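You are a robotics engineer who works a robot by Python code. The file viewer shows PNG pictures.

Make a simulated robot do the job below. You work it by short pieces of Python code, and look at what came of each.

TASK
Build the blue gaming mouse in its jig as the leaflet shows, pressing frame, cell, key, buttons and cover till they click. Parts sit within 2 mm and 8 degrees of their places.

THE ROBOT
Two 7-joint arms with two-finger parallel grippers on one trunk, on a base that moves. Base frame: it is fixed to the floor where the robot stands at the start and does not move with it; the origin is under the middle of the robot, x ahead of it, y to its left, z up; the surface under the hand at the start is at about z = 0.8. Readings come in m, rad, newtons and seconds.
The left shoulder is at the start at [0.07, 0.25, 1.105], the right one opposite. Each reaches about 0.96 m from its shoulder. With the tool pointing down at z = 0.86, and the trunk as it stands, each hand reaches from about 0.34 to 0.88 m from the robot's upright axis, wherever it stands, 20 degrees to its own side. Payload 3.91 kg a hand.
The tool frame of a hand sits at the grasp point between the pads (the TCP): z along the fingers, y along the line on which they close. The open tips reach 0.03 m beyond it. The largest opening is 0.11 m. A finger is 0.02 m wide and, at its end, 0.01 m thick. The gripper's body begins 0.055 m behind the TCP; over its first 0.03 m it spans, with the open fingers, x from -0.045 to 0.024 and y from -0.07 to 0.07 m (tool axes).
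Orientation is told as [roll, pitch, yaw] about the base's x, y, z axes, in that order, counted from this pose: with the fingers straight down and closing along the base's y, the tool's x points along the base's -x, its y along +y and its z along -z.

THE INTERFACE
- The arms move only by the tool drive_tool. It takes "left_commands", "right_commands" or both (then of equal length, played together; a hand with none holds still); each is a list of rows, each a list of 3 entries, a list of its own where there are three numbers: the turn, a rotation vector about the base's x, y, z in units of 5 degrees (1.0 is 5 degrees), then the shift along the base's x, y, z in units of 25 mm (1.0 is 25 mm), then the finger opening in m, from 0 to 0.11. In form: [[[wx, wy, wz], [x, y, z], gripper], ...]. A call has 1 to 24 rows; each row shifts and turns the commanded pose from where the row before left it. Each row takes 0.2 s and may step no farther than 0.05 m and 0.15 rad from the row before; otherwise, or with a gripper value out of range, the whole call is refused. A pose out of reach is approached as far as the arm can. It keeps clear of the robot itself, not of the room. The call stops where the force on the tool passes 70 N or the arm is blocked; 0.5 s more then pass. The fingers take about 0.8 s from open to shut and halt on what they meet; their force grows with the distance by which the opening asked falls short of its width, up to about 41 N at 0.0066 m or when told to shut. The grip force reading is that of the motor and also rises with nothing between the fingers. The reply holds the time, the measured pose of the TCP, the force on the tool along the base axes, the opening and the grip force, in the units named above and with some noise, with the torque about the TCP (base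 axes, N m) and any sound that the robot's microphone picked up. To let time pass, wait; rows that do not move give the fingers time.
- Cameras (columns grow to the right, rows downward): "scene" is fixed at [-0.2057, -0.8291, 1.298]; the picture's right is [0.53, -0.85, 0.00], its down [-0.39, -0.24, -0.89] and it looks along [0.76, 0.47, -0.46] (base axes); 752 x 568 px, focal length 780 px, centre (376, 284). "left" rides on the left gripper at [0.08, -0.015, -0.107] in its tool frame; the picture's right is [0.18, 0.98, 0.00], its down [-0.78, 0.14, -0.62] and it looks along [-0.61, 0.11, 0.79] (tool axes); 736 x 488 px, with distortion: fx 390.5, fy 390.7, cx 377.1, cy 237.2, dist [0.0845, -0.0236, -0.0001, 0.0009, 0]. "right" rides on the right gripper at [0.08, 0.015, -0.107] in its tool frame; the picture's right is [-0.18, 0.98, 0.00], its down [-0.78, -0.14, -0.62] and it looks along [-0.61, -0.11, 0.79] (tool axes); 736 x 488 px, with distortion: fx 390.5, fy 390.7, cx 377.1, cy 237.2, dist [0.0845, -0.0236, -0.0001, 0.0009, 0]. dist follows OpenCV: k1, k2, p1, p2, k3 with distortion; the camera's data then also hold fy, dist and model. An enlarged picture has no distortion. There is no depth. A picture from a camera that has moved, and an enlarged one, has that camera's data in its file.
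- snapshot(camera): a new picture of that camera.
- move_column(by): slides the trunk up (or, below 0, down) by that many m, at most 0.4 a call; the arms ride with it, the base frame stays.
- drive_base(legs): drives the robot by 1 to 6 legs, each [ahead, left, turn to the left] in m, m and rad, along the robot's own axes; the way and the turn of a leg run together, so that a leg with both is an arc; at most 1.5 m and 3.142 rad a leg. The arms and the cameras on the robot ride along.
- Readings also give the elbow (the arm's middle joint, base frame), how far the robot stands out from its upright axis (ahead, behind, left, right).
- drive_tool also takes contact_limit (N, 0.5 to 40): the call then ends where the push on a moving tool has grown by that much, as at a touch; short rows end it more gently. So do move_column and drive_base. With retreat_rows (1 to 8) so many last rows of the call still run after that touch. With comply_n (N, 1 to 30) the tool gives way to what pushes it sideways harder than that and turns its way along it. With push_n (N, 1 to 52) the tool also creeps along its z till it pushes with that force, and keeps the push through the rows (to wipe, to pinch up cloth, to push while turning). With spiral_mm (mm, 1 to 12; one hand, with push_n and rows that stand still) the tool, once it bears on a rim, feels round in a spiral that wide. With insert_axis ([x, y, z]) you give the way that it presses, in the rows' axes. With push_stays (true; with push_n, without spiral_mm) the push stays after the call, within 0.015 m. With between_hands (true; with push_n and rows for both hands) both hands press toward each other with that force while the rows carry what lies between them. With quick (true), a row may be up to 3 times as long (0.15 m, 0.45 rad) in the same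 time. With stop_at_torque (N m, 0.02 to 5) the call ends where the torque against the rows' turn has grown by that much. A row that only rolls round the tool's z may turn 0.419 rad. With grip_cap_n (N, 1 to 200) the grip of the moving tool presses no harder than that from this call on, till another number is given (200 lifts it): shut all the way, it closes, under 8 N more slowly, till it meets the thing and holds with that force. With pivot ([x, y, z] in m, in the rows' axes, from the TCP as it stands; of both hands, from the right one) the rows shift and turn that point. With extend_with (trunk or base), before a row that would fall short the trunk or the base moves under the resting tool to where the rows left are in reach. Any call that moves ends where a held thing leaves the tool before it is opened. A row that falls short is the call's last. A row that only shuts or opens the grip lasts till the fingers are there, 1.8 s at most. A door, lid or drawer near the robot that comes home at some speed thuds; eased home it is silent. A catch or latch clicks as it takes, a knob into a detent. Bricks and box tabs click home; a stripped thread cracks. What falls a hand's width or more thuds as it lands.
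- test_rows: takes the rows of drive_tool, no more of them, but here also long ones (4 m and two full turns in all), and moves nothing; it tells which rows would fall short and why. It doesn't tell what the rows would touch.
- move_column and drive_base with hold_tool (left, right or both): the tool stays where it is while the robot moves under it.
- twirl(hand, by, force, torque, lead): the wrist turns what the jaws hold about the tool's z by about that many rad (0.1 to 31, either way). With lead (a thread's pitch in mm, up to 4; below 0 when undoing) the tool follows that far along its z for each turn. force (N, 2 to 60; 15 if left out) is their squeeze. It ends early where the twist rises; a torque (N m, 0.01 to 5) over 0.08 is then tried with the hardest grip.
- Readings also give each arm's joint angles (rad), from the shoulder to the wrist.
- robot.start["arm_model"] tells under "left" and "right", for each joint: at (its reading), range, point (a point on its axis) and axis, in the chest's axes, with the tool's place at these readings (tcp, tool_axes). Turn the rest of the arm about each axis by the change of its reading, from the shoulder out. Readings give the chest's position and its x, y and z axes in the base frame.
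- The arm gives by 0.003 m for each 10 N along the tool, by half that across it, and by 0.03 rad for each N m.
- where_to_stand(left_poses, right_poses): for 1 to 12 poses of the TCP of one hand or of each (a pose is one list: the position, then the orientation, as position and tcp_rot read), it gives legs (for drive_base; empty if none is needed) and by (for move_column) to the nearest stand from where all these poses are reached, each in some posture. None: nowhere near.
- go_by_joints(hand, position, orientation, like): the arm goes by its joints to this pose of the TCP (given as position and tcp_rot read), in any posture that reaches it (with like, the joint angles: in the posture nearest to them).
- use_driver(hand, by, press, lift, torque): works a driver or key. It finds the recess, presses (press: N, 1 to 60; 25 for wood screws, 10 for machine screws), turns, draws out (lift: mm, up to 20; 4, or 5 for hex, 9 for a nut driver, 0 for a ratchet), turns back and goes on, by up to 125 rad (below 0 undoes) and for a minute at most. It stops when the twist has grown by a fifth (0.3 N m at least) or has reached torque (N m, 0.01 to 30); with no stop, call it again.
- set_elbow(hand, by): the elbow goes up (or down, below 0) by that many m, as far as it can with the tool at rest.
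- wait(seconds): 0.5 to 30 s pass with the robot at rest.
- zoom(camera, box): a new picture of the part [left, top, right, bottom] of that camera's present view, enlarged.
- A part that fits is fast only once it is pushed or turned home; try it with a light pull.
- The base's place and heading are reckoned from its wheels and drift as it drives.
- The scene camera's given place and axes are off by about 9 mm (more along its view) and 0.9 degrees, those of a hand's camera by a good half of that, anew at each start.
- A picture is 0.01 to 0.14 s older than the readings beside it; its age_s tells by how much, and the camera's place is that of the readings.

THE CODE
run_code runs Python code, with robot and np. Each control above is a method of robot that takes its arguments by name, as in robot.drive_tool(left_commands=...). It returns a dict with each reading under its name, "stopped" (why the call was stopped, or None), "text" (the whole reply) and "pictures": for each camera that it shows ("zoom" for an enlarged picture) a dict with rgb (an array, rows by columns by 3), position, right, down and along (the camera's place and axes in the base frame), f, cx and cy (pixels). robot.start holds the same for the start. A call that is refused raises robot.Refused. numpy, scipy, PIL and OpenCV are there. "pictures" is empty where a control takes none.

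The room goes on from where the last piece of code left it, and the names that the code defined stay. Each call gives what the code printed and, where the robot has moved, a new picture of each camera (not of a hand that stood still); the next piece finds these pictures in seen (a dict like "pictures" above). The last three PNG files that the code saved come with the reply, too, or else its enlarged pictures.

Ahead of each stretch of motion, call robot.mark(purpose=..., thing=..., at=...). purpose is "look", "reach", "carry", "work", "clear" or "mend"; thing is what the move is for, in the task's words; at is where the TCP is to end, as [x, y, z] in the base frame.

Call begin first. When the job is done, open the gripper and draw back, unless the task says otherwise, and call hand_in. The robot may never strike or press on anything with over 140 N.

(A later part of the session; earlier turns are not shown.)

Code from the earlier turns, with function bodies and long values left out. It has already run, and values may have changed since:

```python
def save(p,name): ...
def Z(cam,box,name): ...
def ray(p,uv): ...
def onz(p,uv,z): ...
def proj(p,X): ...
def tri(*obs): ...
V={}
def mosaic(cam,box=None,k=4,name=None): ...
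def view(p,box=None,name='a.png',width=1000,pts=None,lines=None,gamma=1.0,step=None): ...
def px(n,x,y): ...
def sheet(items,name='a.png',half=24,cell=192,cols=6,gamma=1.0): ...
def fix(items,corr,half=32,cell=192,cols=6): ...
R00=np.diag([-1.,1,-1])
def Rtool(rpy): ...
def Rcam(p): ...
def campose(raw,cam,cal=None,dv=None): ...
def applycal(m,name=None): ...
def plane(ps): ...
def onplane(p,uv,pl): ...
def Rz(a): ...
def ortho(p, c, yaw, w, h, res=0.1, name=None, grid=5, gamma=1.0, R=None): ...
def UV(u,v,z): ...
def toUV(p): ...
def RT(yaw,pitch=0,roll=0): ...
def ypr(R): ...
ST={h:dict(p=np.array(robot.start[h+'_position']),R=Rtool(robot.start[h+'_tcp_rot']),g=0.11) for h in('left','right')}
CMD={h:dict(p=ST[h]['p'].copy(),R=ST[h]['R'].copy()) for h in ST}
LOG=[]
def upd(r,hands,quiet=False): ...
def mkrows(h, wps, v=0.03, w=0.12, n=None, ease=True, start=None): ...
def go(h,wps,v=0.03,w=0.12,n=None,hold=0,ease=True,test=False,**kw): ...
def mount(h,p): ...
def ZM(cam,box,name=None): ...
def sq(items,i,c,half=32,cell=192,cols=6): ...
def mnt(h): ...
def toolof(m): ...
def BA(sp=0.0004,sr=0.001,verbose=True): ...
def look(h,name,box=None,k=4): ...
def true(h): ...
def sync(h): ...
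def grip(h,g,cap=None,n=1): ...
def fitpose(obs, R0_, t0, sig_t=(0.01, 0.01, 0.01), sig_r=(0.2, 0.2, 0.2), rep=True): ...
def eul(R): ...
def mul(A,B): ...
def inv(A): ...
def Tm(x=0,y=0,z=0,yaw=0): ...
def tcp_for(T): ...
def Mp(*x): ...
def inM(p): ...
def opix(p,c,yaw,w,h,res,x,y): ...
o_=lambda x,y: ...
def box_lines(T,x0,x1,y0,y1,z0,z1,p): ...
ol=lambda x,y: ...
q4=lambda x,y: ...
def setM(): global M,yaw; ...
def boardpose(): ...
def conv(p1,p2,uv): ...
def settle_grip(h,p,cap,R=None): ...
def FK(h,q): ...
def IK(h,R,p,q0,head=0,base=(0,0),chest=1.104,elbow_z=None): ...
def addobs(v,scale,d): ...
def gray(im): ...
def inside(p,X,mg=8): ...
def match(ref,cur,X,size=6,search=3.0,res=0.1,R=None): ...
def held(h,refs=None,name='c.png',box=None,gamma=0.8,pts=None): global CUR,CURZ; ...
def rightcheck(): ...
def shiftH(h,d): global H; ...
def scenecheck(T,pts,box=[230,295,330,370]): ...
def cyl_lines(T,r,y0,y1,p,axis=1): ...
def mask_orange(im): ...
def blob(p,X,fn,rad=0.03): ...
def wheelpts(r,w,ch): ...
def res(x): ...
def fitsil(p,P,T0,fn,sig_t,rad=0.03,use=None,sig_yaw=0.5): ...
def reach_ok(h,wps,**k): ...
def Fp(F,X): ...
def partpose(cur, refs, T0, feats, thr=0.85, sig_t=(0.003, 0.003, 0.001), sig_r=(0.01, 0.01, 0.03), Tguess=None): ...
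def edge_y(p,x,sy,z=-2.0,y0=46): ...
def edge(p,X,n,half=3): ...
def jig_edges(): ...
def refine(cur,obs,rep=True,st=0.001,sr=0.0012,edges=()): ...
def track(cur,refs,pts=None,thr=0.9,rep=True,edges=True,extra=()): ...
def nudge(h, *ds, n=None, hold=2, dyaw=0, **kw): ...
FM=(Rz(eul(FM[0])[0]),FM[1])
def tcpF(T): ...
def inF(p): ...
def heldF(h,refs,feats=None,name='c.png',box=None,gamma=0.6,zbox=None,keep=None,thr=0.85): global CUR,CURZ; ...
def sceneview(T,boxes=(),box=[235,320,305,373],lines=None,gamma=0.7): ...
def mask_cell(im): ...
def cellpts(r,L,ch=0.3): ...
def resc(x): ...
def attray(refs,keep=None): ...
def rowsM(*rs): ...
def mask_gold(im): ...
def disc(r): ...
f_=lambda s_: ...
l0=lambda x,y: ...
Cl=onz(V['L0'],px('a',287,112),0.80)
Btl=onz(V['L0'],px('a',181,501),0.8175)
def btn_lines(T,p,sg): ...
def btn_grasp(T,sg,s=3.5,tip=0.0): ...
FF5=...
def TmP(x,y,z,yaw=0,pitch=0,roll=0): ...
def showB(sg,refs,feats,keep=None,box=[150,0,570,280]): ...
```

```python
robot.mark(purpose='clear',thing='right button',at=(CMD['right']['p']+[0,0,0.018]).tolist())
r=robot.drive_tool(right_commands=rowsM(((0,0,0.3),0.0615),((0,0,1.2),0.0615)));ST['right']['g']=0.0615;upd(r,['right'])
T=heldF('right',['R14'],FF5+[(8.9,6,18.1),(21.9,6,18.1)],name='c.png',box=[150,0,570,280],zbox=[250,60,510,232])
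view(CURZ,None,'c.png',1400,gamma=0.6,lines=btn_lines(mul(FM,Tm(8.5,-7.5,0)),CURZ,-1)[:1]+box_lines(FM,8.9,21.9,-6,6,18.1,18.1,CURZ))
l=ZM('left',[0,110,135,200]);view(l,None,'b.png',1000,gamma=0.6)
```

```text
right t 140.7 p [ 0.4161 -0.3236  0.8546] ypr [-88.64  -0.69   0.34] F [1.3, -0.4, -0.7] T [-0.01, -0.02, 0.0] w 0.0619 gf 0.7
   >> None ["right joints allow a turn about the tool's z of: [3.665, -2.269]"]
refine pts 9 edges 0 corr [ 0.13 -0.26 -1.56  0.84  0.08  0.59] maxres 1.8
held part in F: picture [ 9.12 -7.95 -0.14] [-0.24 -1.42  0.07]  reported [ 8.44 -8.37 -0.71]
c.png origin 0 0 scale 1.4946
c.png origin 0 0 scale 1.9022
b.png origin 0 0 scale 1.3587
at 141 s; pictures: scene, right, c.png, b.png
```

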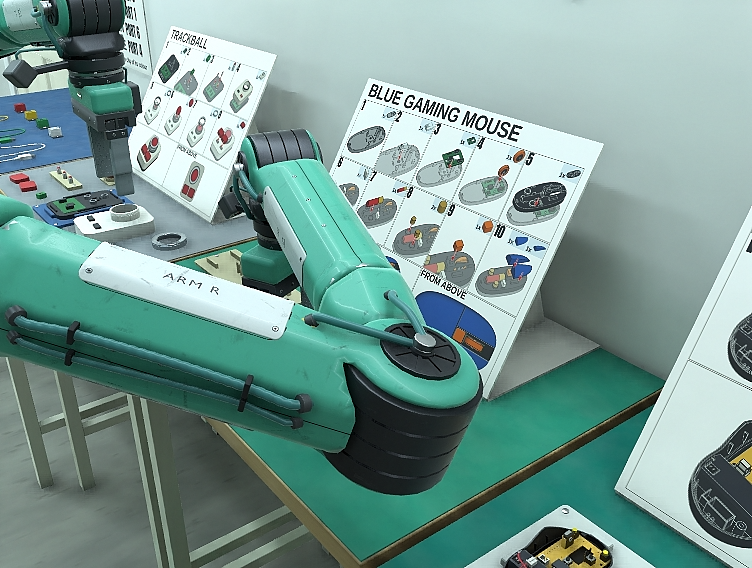

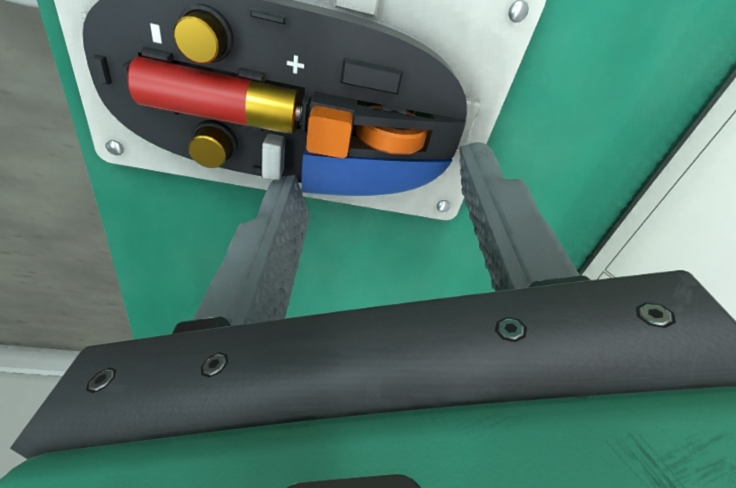

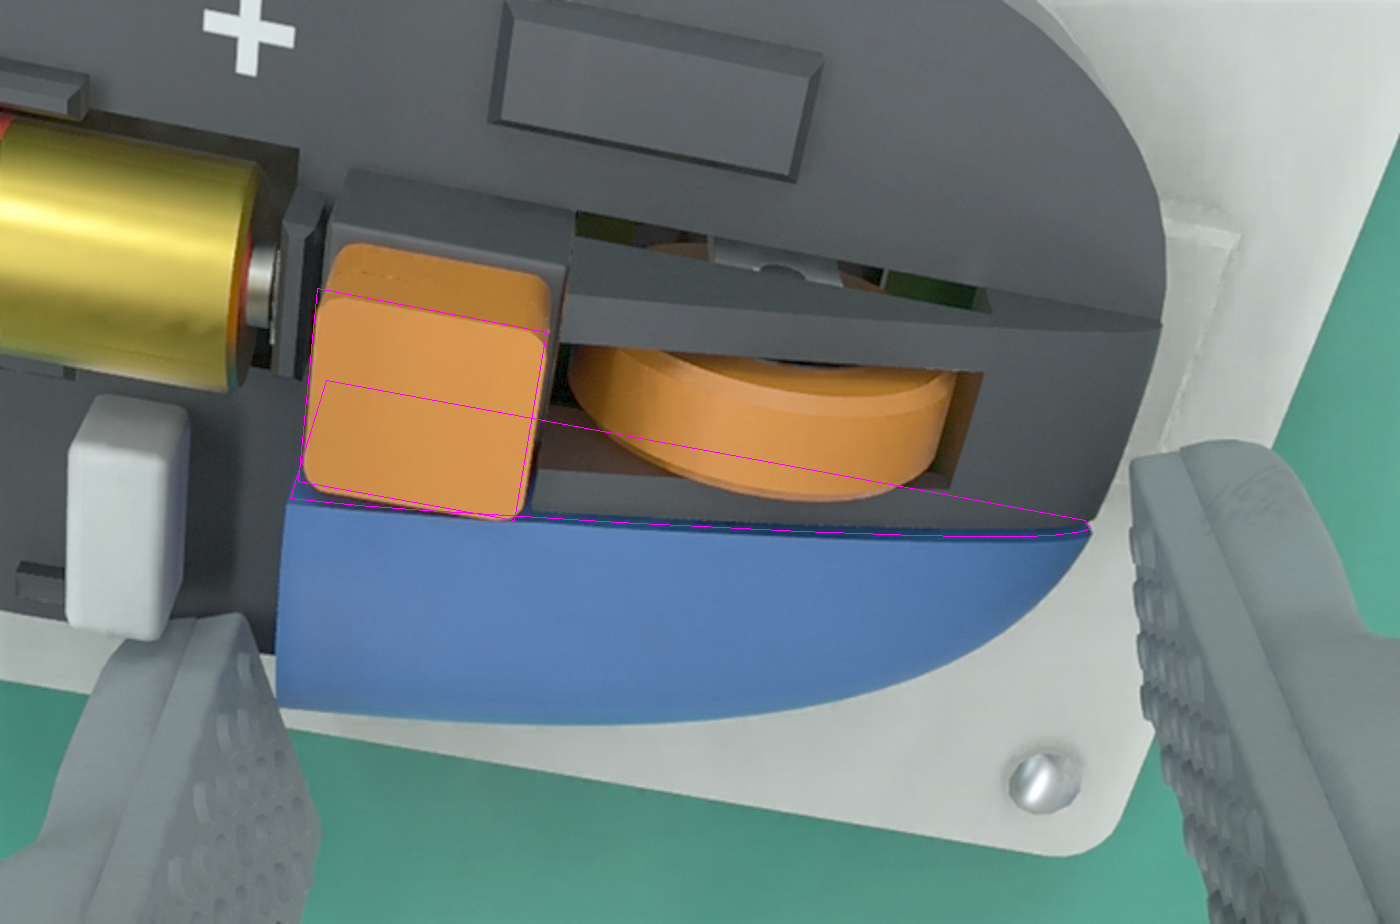

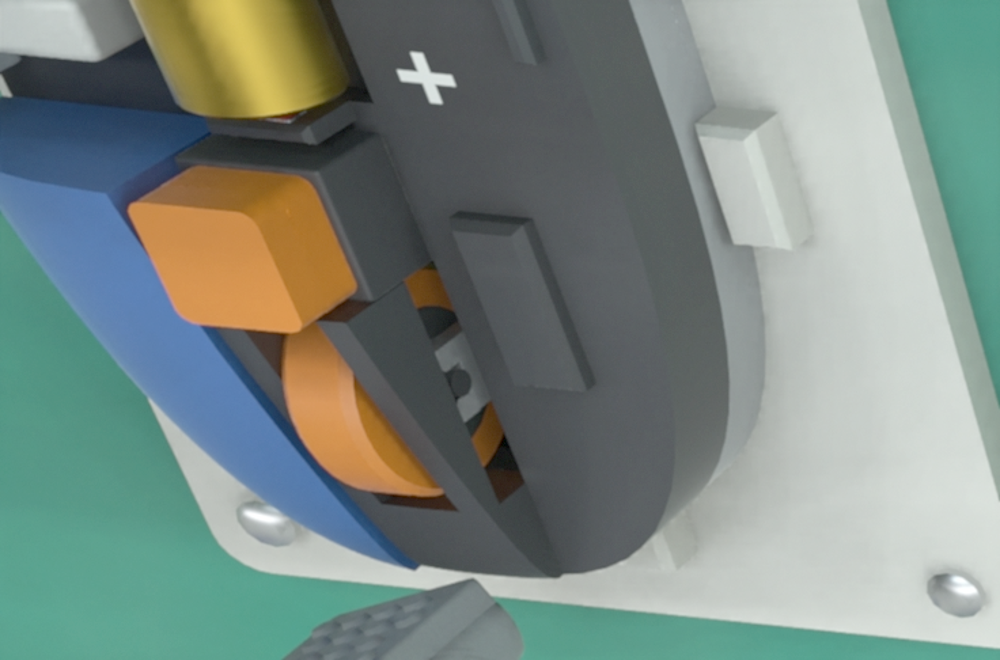

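```python
p0=CMD['right']['p'].copy();pp=Fp(FM,(30.5,-19.8,30+14.7));Rp=RT(-88.5)
wps=[(p0+FM[0]@[0.0005,-0.0012,0.005],None,None,0.005),(p0+FM[0]@[0,-0.001,0.019],None,None,0.01),((p0+pp)/2*[1,1,0]+[0,0,pp[2]+0.009],Rp,0.03,0.004),(pp+[0,0,0.006],None,0.0,0.003)]
reach_ok('right',wps)
robot.mark(purpose='reach',thing='right button',at=pp.tolist())
r=go('right',wps,hold=1,grip_cap_n=15)
def tipF(h,refs,feats,box=[150,0,570,280],zbox=[250,60,510,232],keep=None):
    global CUR,CURZ
    a=ZM(h,box);track(a,refs,[Fp(FM,X) for X in feats],thr=0.85,edges=False);R,t=toolof(a);CMD[h]=dict(p=t,R=R);CUR=a
    if keep: V[keep]=a
    q=inF(t+R@[0,0,0.03]);print('tip in F',q.round(2),ypr(R).round(2))
    z=ZM(h,zbox);z.update({k:a[k] for k in('position','right','down','along')});CURZ=z;view(z,None,'c.png',1100,gamma=0.6);return q
FF6=FF5+[(8.9,6,18.1),(21.9,6,18.1)]
q=tipF('right',['R14'],FF6)
l=ZM('left',[0,110,135,200]);view(l,None,'b.png',1000,gamma=0.6)
```

```text
right t 145.6 p [ 0.4128 -0.3179  0.876 ] ypr [-88.35   0.06  -0.06] F [0.3, -0.6, -0.9] T [0.01, -0.01, -0.02] w 0.0 gf 17.0
   >> None ["right joints allow a turn about the tool's z of: [3.665, -2.269]"]
refine pts 10 edges 0 corr [-0.37  0.04 -4.35  1.43 -0.16  0.92] maxres 3.5
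tip in F [ 30.53 -18.57  22.19] [-88.57   0.1   -0.08]
c.png origin 0 0 scale 1.4946
b.png origin 0 0 scale 1.3587
at 146 s; pictures: scene, right, c.png, b.png
```

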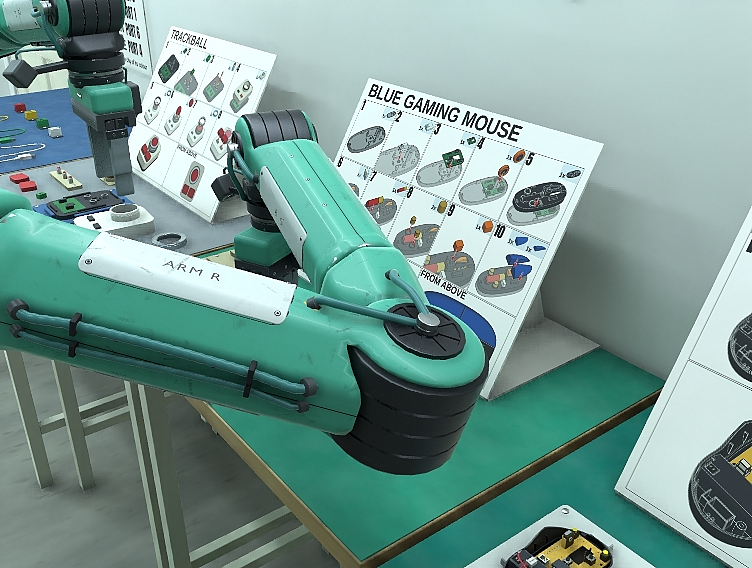

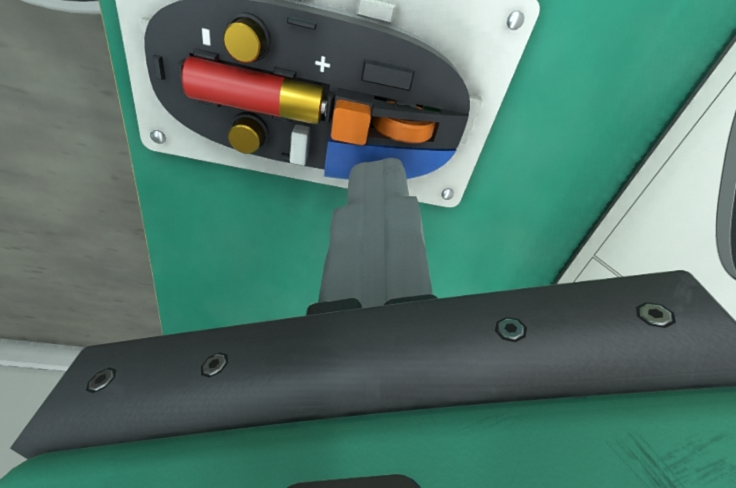

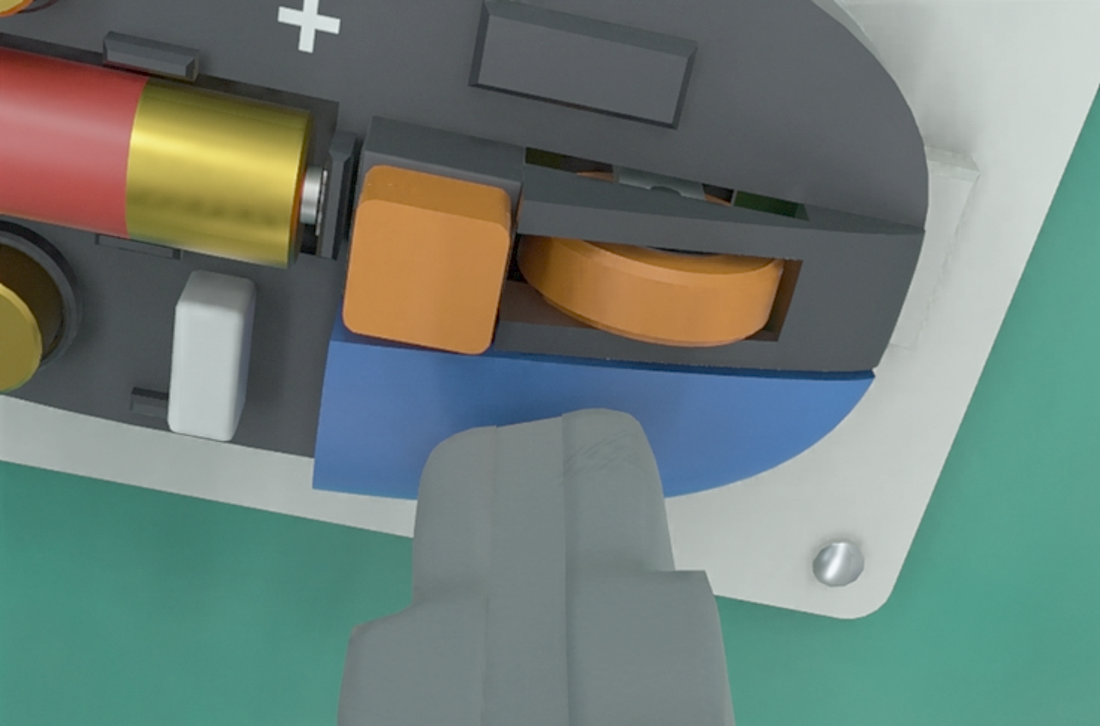

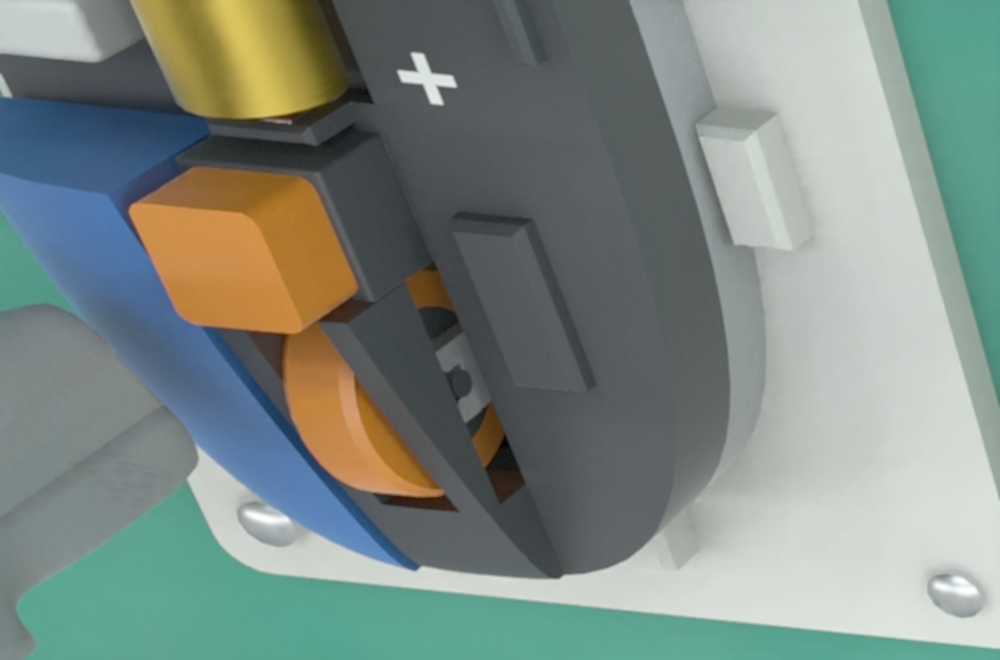

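```python
robot.mark(purpose='work',thing='right button',at=pp.tolist())
r=nudge('right',(0,-1.2,-4),(0,0,-4),(0,0,-3),(0,0,-2.5),(0,0,-2),hold=1,contact_limit=18)
q=tipF('right',['R14'],FF6)
l=ZM('left',[0,110,135,200]);view(l,None,'b.png',1000,gamma=0.6)
```

```text
right t 147.6 p [ 0.4118 -0.3204  0.8673] ypr [-88.35   0.06   0.06] F [2.3, -2.4, 1.8] T [-0.05, -0.05, 0.0] w 0.0 gf 17.0
   >> stopped in row 6 (right hand): the force on the tool changed by as much as was asked; the commanded pose now lies on the row's line, as far along as the tool got ["right joints allow a turn about the tool's z of: [3.665, -2.269]", 'heard: snap', "stopped in row 6 (right hand): the force on the tool changed by as much as was asked; the commanded pose now lies on the row's line, as far along as the tool got"]
refine pts 10 edges 0 corr [-0.01  0.16 -4.03  1.56  0.32  0.34] maxres 4.0
tip in F [ 31.96 -20.76  13.46] [-88.61  -0.    -0.09]
c.png origin 0 0 scale 1.4946
b.png origin 0 0 scale 1.3587
at 148 s; pictures: scene, right, c.png, b.png
```

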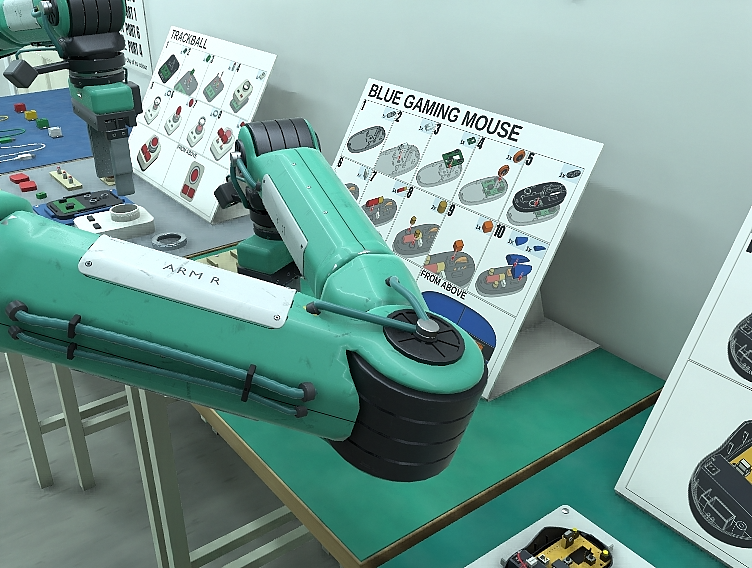

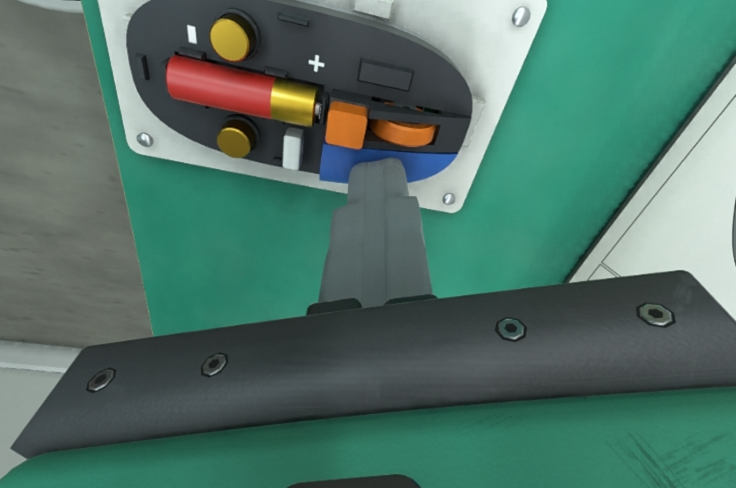

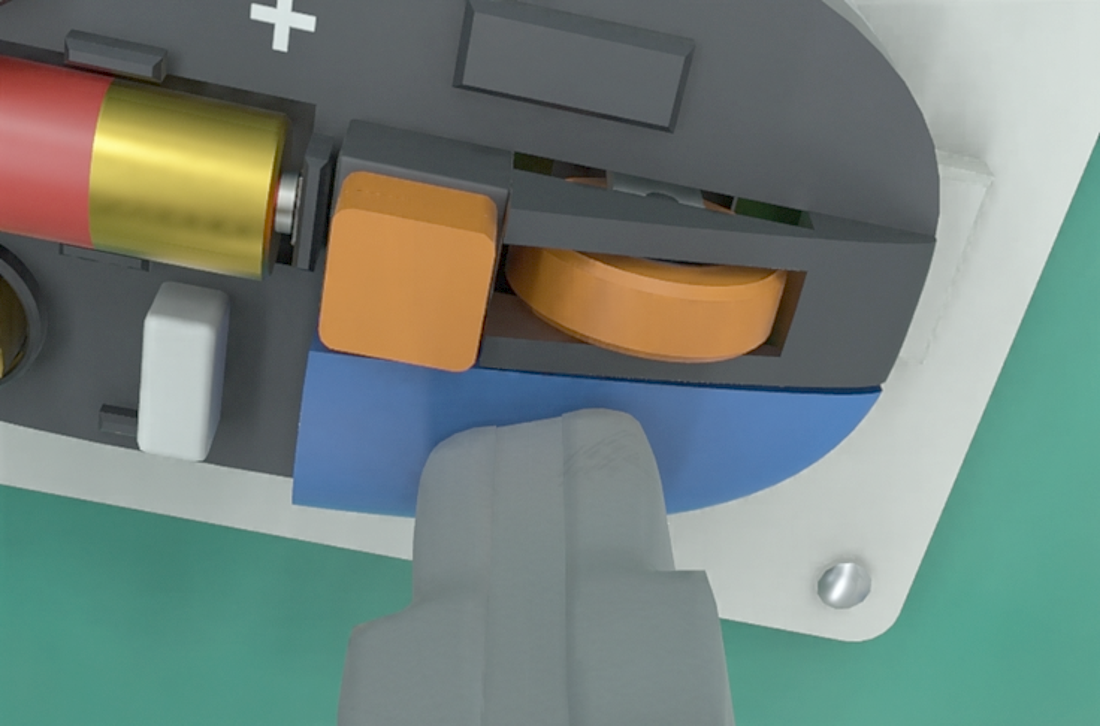

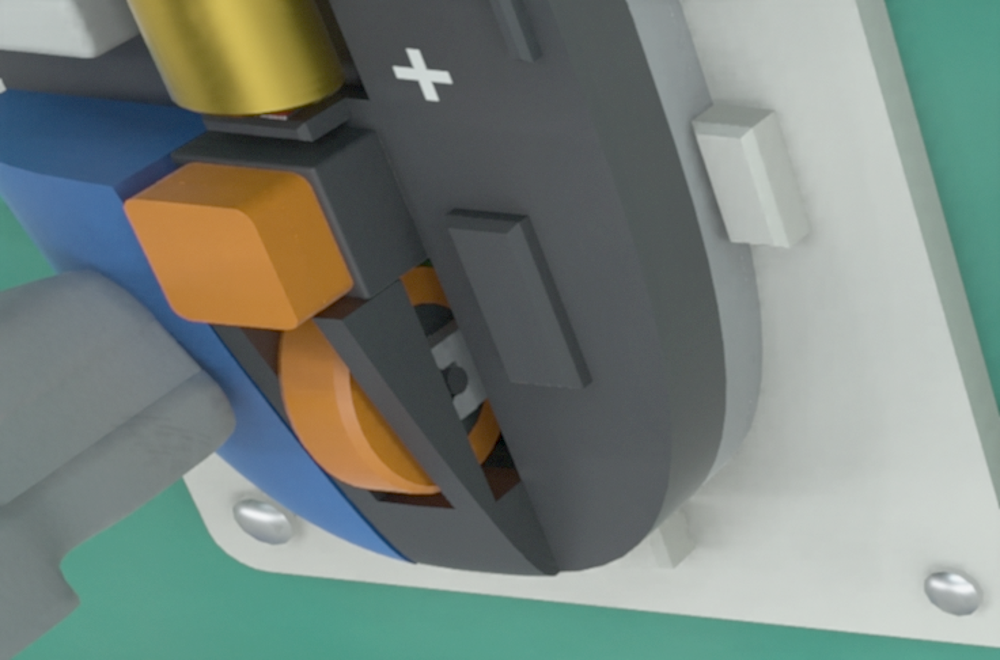

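```python
print(Cl,Btl,toUV(Cl))
d=Cl-Btl;yl=np.degrees(np.arctan2(d[1],d[0]))-90;BL=(Rz(yl),np.array([Btl[0],Btl[1],0.7997]));print(yl)
ims=[]
for k in ['L0','L1','L2','L3','L8','L10','L11','L14','L15','R9','R10']:
    p=V[k];X=Fp(BL,(25,10,8))
    if inside(p,X[None]): ims.append((k,p,proj(p,X)[0]))
sheet(ims,'a.png',half=170,cell=340,cols=4)
q=proj(V['L1'],Fp(BL,(25,10,8)))[0];view(V['L1'],[q[0]-220,q[1]-160,q[0]+220,q[1]+160],'b.png',1000,lines=btn_lines(BL,V['L1'],1))
Rg,pg=btn_grasp(BL,1,s=4);print(ypr(Rg),pg,toUV(pg))
p0=CMD['right']['p'].copy()
wps=[(p0+[0,0,0.012],None,0.005,0.012),(UV(0.53,-0.06,0.888),RT(-75),0.03),(UV(0.605,0.13,0.878),RT(-36),0.07),(UV(0.66,0.152,0.87),Rg,0.074),(pg+[0,0,0.028],None,None,0.02),(pg+[0,0,0.005],None,None,0.01)]
go('right',wps,v=0.035,test=True)
L=LOG[-1];print(L['right_elbow'],L['right_joint angles'],L['left_elbow'],L['chest position'],L['chest axes'],L['trunk travel left (down, up)'])
print(robot.start['arm_model']['right'])
```

```text
[ 0.7044 -0.1459  0.8   ] [ 0.7261 -0.1491  0.8175] [0.7099 0.1162 0.8   ]
81.70414102160487
b.png origin 1079 985 scale 2.2727
[-30.8239   0.      -0.5   ] [ 0.7143 -0.1184  0.8297] [0.7092 0.1454 0.8297]
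18 every row is in reach
[0.1835, -0.6038, 0.9909] [1.103, 0.881, -1.148, 2.143, -1.794, 1.766, -0.651] [0.5156, 0.3086, 1.1357] [0.0033, -0.0009, 1.1045] [[0.974, -0.2264, -0.0037], [0.2264, 0.974, 0.0007], [0.0034, -0.0015, 1.0]] [-0.54, 0.4]
{'at': [0.18117, 1.93173, 0.15778, 2.14902, -1.08367, 1.64951, -2.54905], 'range': [[-1.15192, 2.96706], [-0.40143, 2.56563], [-2.56563, 2.56563], [0.03491, 2.51327], [-2.86234, 2.86234], [-2.00713, 2.00713], [-3.00197, 3.00197]], 'point': [[0.0666, -0.1726, 0.0008], [0.0666, -0.2482, 0.0009], [0.0588, -0.3604, 0.0428], [0.0596, -0.6211, 0.1469], [0.1666, -0.5701, 0.166], [0.3744, -0.4297, 0.1866], [0.3747, -0.4298, 0.1316]], 'axis': [[0.0, -1.0, 0.0016], [-0.9831, -0.0003, -0.1832], [-0.0647, -0.935, 0.3486], [-0.3237, 0.3501, 0.879], [0.8259, 0.5579, 0.0819], [-0.5595, 0.8288, -0.0037], [0.0048, -0.0013, -1.0]], 'slides': [False, False, False, False, False, False, False], 'tcp': [0.3753, -0.43, -0.0034], 'tool_axes': [[-1.0, -0.0013, -0.0048], [-0.0013, 1.0, -0.0013], [0.0048, -0.0013, -1.0]]}
at 148 s; pictures: scene, a.png, b.png
```

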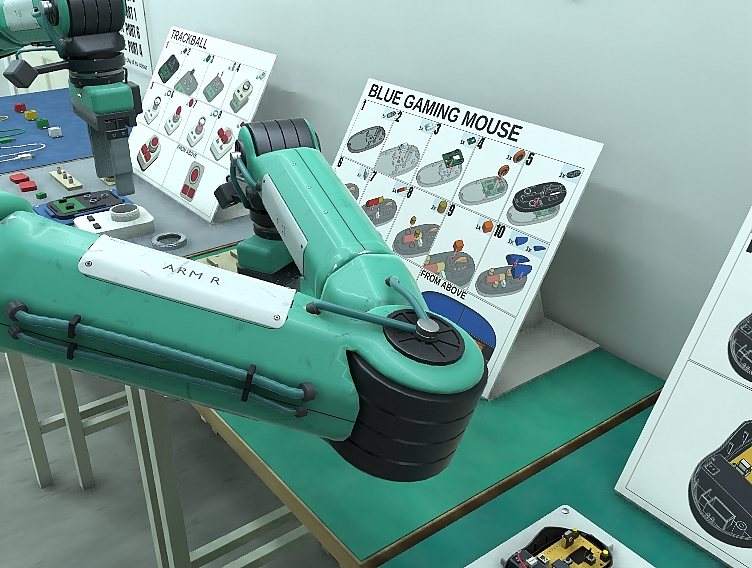

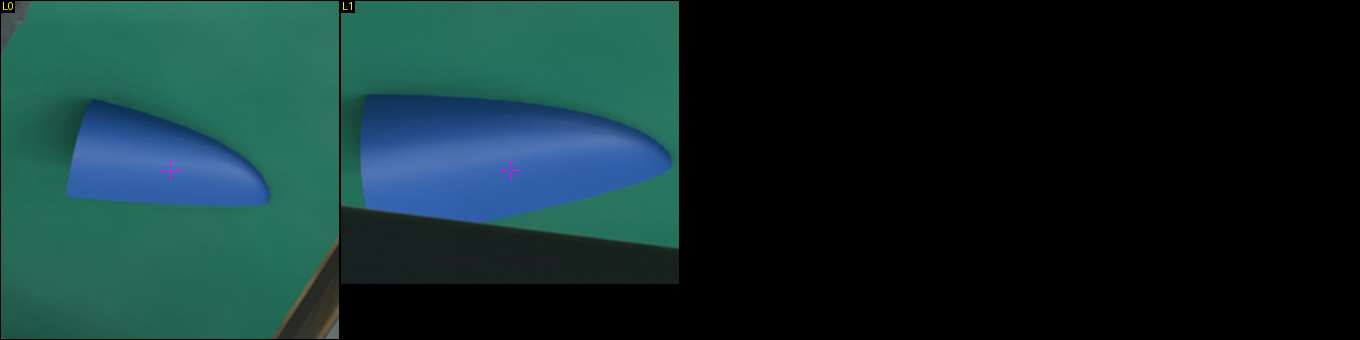

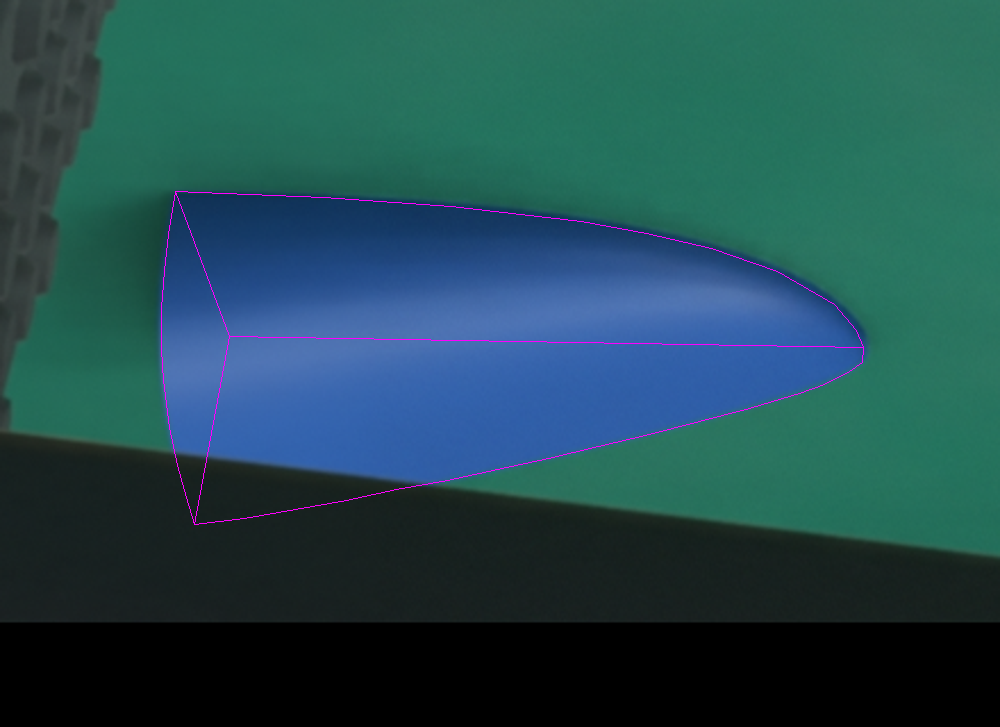

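```python
robot.mark(purpose='reach',thing='left button',at=pg.tolist())
wps=[(p0+[0,0,0.012],None,0.005,0.012),(UV(0.53,-0.06,0.888),RT(-75),0.03),(UV(0.605,0.125,0.878),RT(-36),0.07),(UV(0.66,0.150,0.87),Rg,0.074),(pg+[0,0,0.028],None,None,0.02),(pg+[0,0,0.007],None,None,0.01)]
reach_ok('right',wps,v=0.035)
r=go('right',wps,v=0.035)
print(r['right_elbow'],r['chest position'])
R,t=sync('right');print('err',(R@R00).T@(t-pg)*1000,ypr(R))
a=ZM('right',[250,110,510,282]);view(a,None,'a.png',1400,gamma=0.7,lines=btn_lines(BL,a,1))
```

```text
right t 152.1 p [ 0.7121 -0.1163  0.8365] ypr [-30.54   0.23  -0.52] F [-0.2, 0.5, 1.0] T [0.01, -0.04, 0.03] w 0.0739 gf 0.1
   >> None ["right joints allow a turn about the tool's z of: [5.061, -1.047]"]
[0.3968, -0.3227, 1.0335] [0.0052, -0.0001, 1.1054]
err [-2.5021 -1.5737  6.1608] [-30.4015   0.3029  -0.3954]
a.png origin 0 0 scale 1.9022
at 152 s; pictures: scene, right, a.png
```

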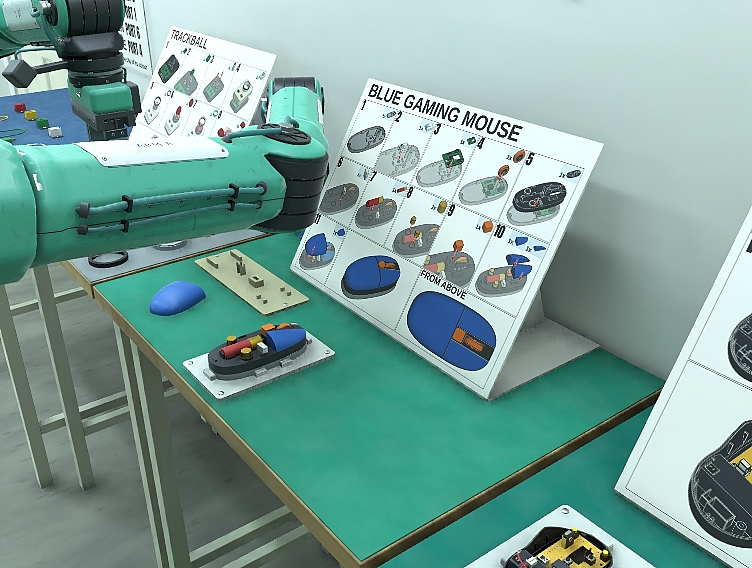

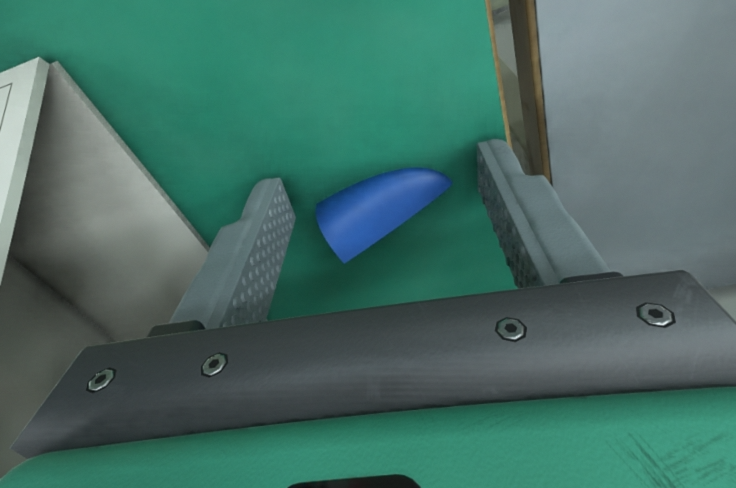

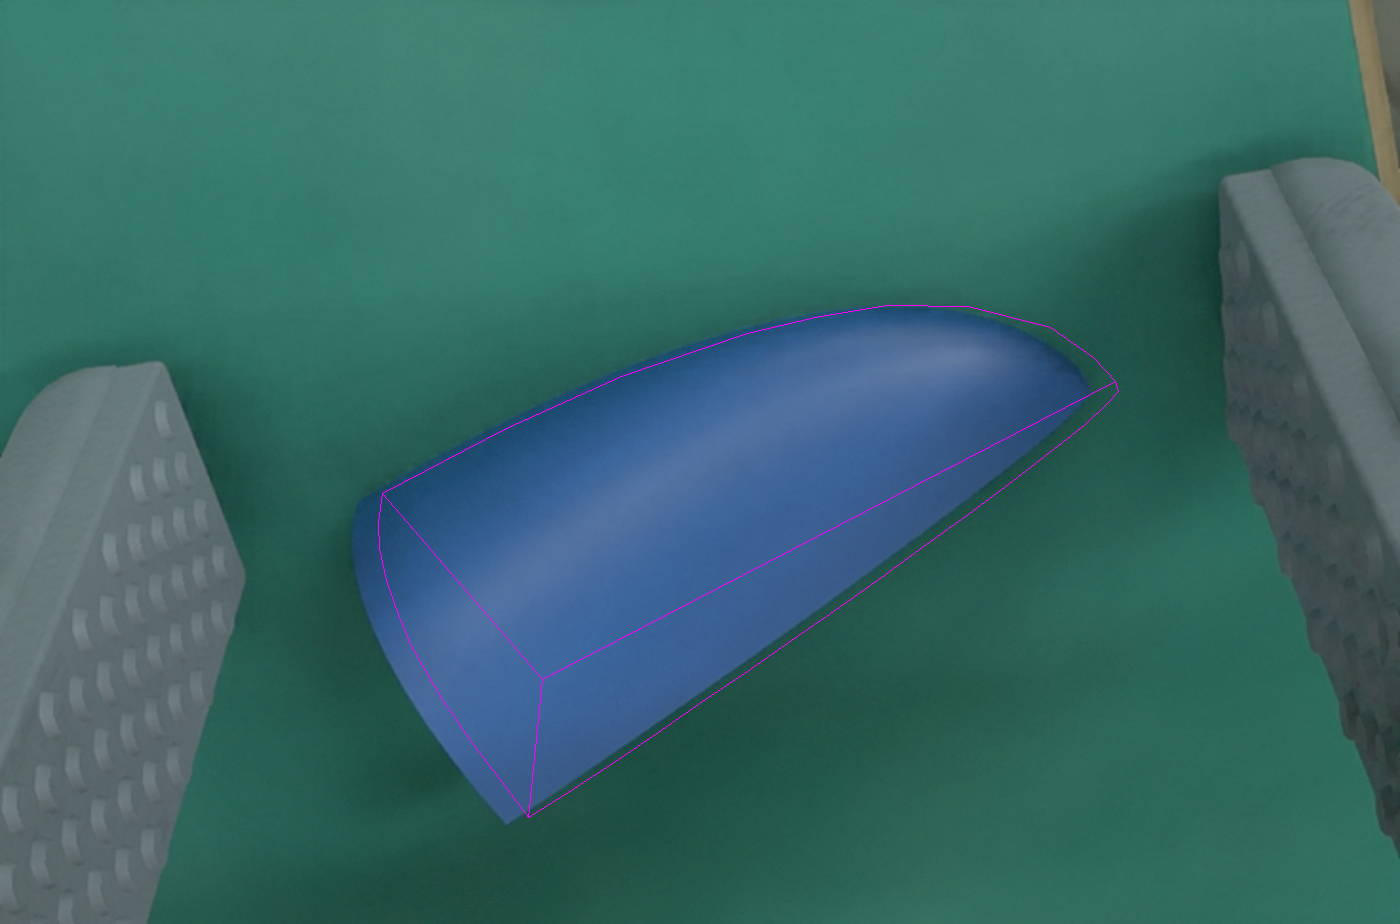

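```python
V['S7c']=ZM('scene',[138,268,218,328]);V['S7m']=ZM('scene',[178,300,338,420])
view(V['S7m'],None,'b.png',1100,gamma=0.7)
Tb=fitpose([(a,(0,22,0),px('a',357,502)),(a,(0,0,17.5),px('a',506,825)),(a,(53.05,0,1.4),px('a',1091,395))],*BL,sig_t=(.003,.003,.0007),sig_r=(.003,.003,.02))
Rg,pg=btn_grasp(Tb,1,s=4.5);R,t=toolof(a);d=pg-t;print((R@R00).T@d*1000,ypr(Rg))
rows=[[(Rz(-30.5)@[-0.15/5,0,0]).tolist(),(np.array([d[0]*0.7,d[1]*0.7,-0.002])/0.025).tolist(),0.070],[[0,0,0],(np.array([d[0]*0.2,d[1]*0.2,-0.002])/0.025).tolist(),0.066]]+[[[0,0,0],[0,0,-0.0008/0.025],0.066]]*7
r=robot.drive_tool(right_commands=rows,contact_limit=2.0);ST['right']['g']=0.066;upd(r,['right'])
R,t=sync('right');print('err',(R@R00).T@(t-pg)*1000,ypr(R))
a=ZM('right',[250,110,510,282]);view(a,None,'a.png',1400,gamma=0.7,lines=btn_lines(Tb,a,1))
```

```text
b.png origin 0 0 scale 1.4628
fit t [ 0.7254 -0.1509  0.8   ] ypr [82.18  0.01  0.01] res [ 0.3  0.1 -0.2 -0.1 -0.1  0. ]
[ 3.0648 -0.5345 -5.9178] [-30.3439   0.      -0.5   ]
right t 153.7 p [ 0.714  -0.1197  0.8304] ypr [-30.54   0.4   -0.52] F [0.2, -0.1, -0.1] T [0.07, -0.02, 0.01] w 0.0664 gf 0.3
   >> stopped in row 6 (right hand): the force on the tool changed by as much as was asked; the commanded pose now lies on the row's line, as far along as the tool got ["right joints allow a turn about the tool's z of: [5.061, -0.873]", "stopped in row 6 (right hand): the force on the tool changed by as much as was asked; the commanded pose now lies on the row's line, as far along as the tool got"]
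err [ 0.6817 -0.0031  0.9657] [-30.5674   0.3595  -0.4304]
a.png origin 0 0 scale 1.9022
at 154 s; pictures: scene, right, b.png, a.png
```

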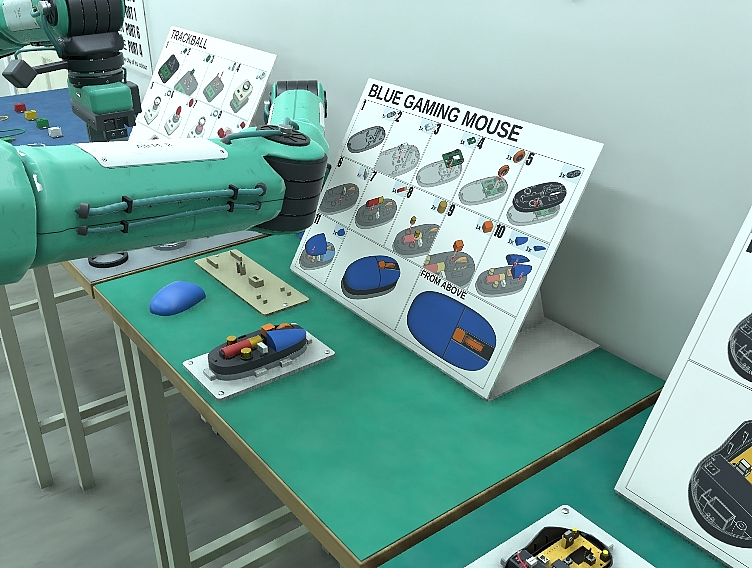

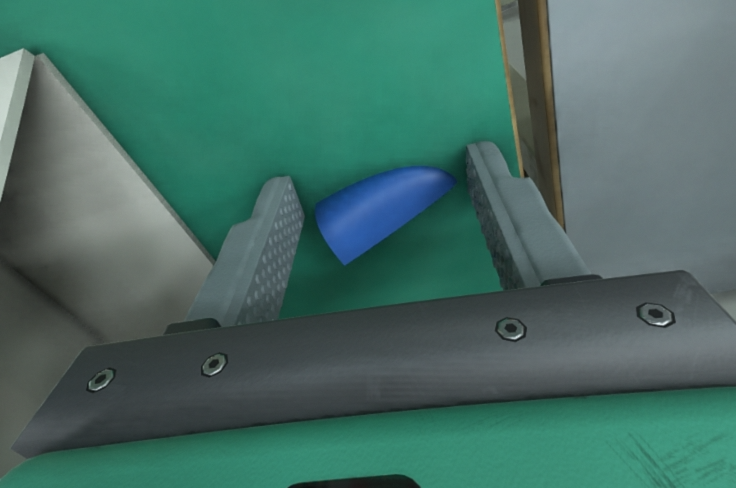

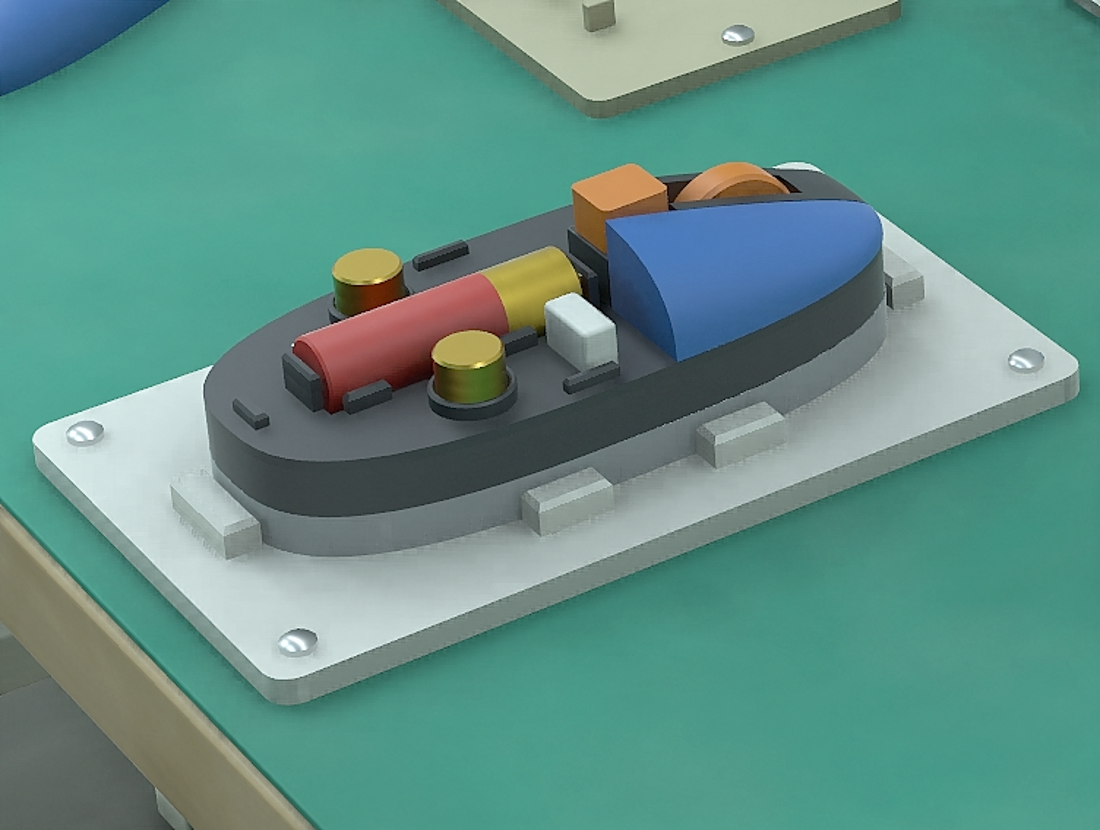

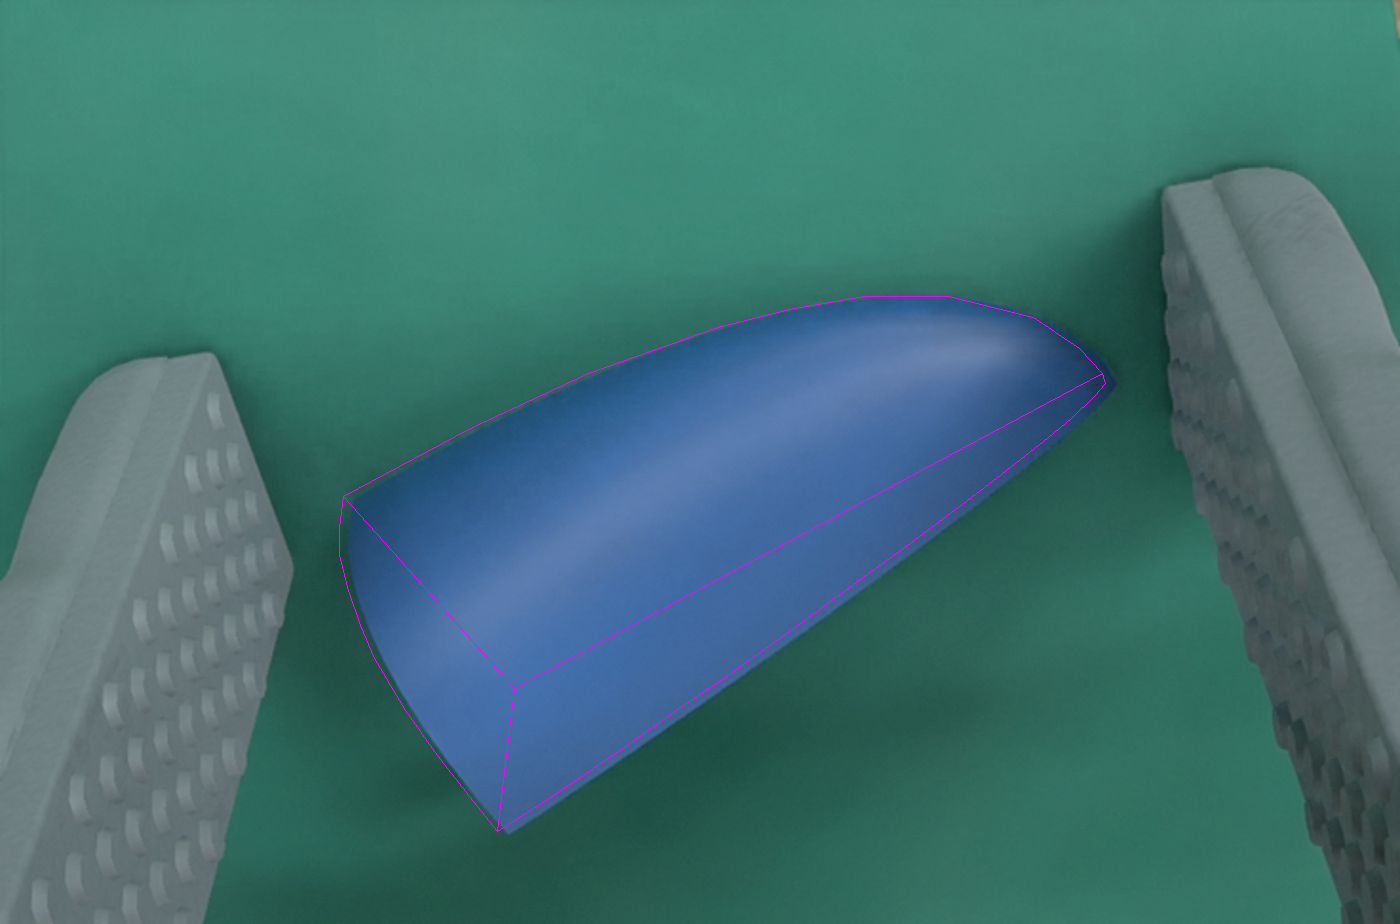

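```python
Tb=fitpose([(a,(0,22,0),px('a',351,499)),(a,(0,0,17.5),px('a',508,835)),(a,(53.05,0,1.4),px('a',1117,383))],*Tb,sig_t=(.003,.003,.003),sig_r=(.003,.003,.02))
Hh=mul(inv(toolof(a)),Tb);Ct,Dt=Fp(Hh,(0,22,0))*1000,Fp(Hh,(53.05,0,0))*1000;print('C in tool',Ct,'D in tool',Dt)
assert -7.5<Dt[0]<-2.5 and Dt[2]<31.0
d=Rz(-30.5)@[-0.0004,0.0003,-0.0006]
r=robot.drive_tool(right_commands=[[[0,0,0],(d/0.025).tolist(),0.063],[[0,0,0],[0,0,0],0.0],[[0,0,0],[0,0,0],0.0]],grip_cap_n=6);ST['right']['g']=0.0;upd(r,['right'])
R,t=sync('right');print(ypr(R))
a=ZM('right',[250,110,510,282]);view(a,None,'a.png',1400,gamma=0.7,lines=btn_lines(mul(toolof(a),Hh),a,1))
```

```text
fit t [ 0.7257 -0.1501  0.8006] ypr [82.38  0.01  0.02] res [ 0.3  0.1 -0.3 -0.   0.  -0.1]
C in tool [ -4.6454 -27.7263  30.4879] D in tool [-4.2163 29.7015 30.0806]
right t 155.1 p [ 0.7141 -0.1196  0.8304] ypr [-30.37   0.17  -0.52] F [-0.4, -0.4, 0.7] T [0.05, 0.01, 0.05] w 0.0564 gf 8.1
   >> None ['left_mean force: [-0.09, -0.17, -0.01]', 'right_mean force: [-0.11, 0.31, 0.23]', "right joints allow a turn about the tool's z of: [5.061, -0.873]"]
[-30.6353   0.0903  -0.5182]
a.png origin 0 0 scale 1.9022
at 155 s; pictures: scene, right, a.png
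```

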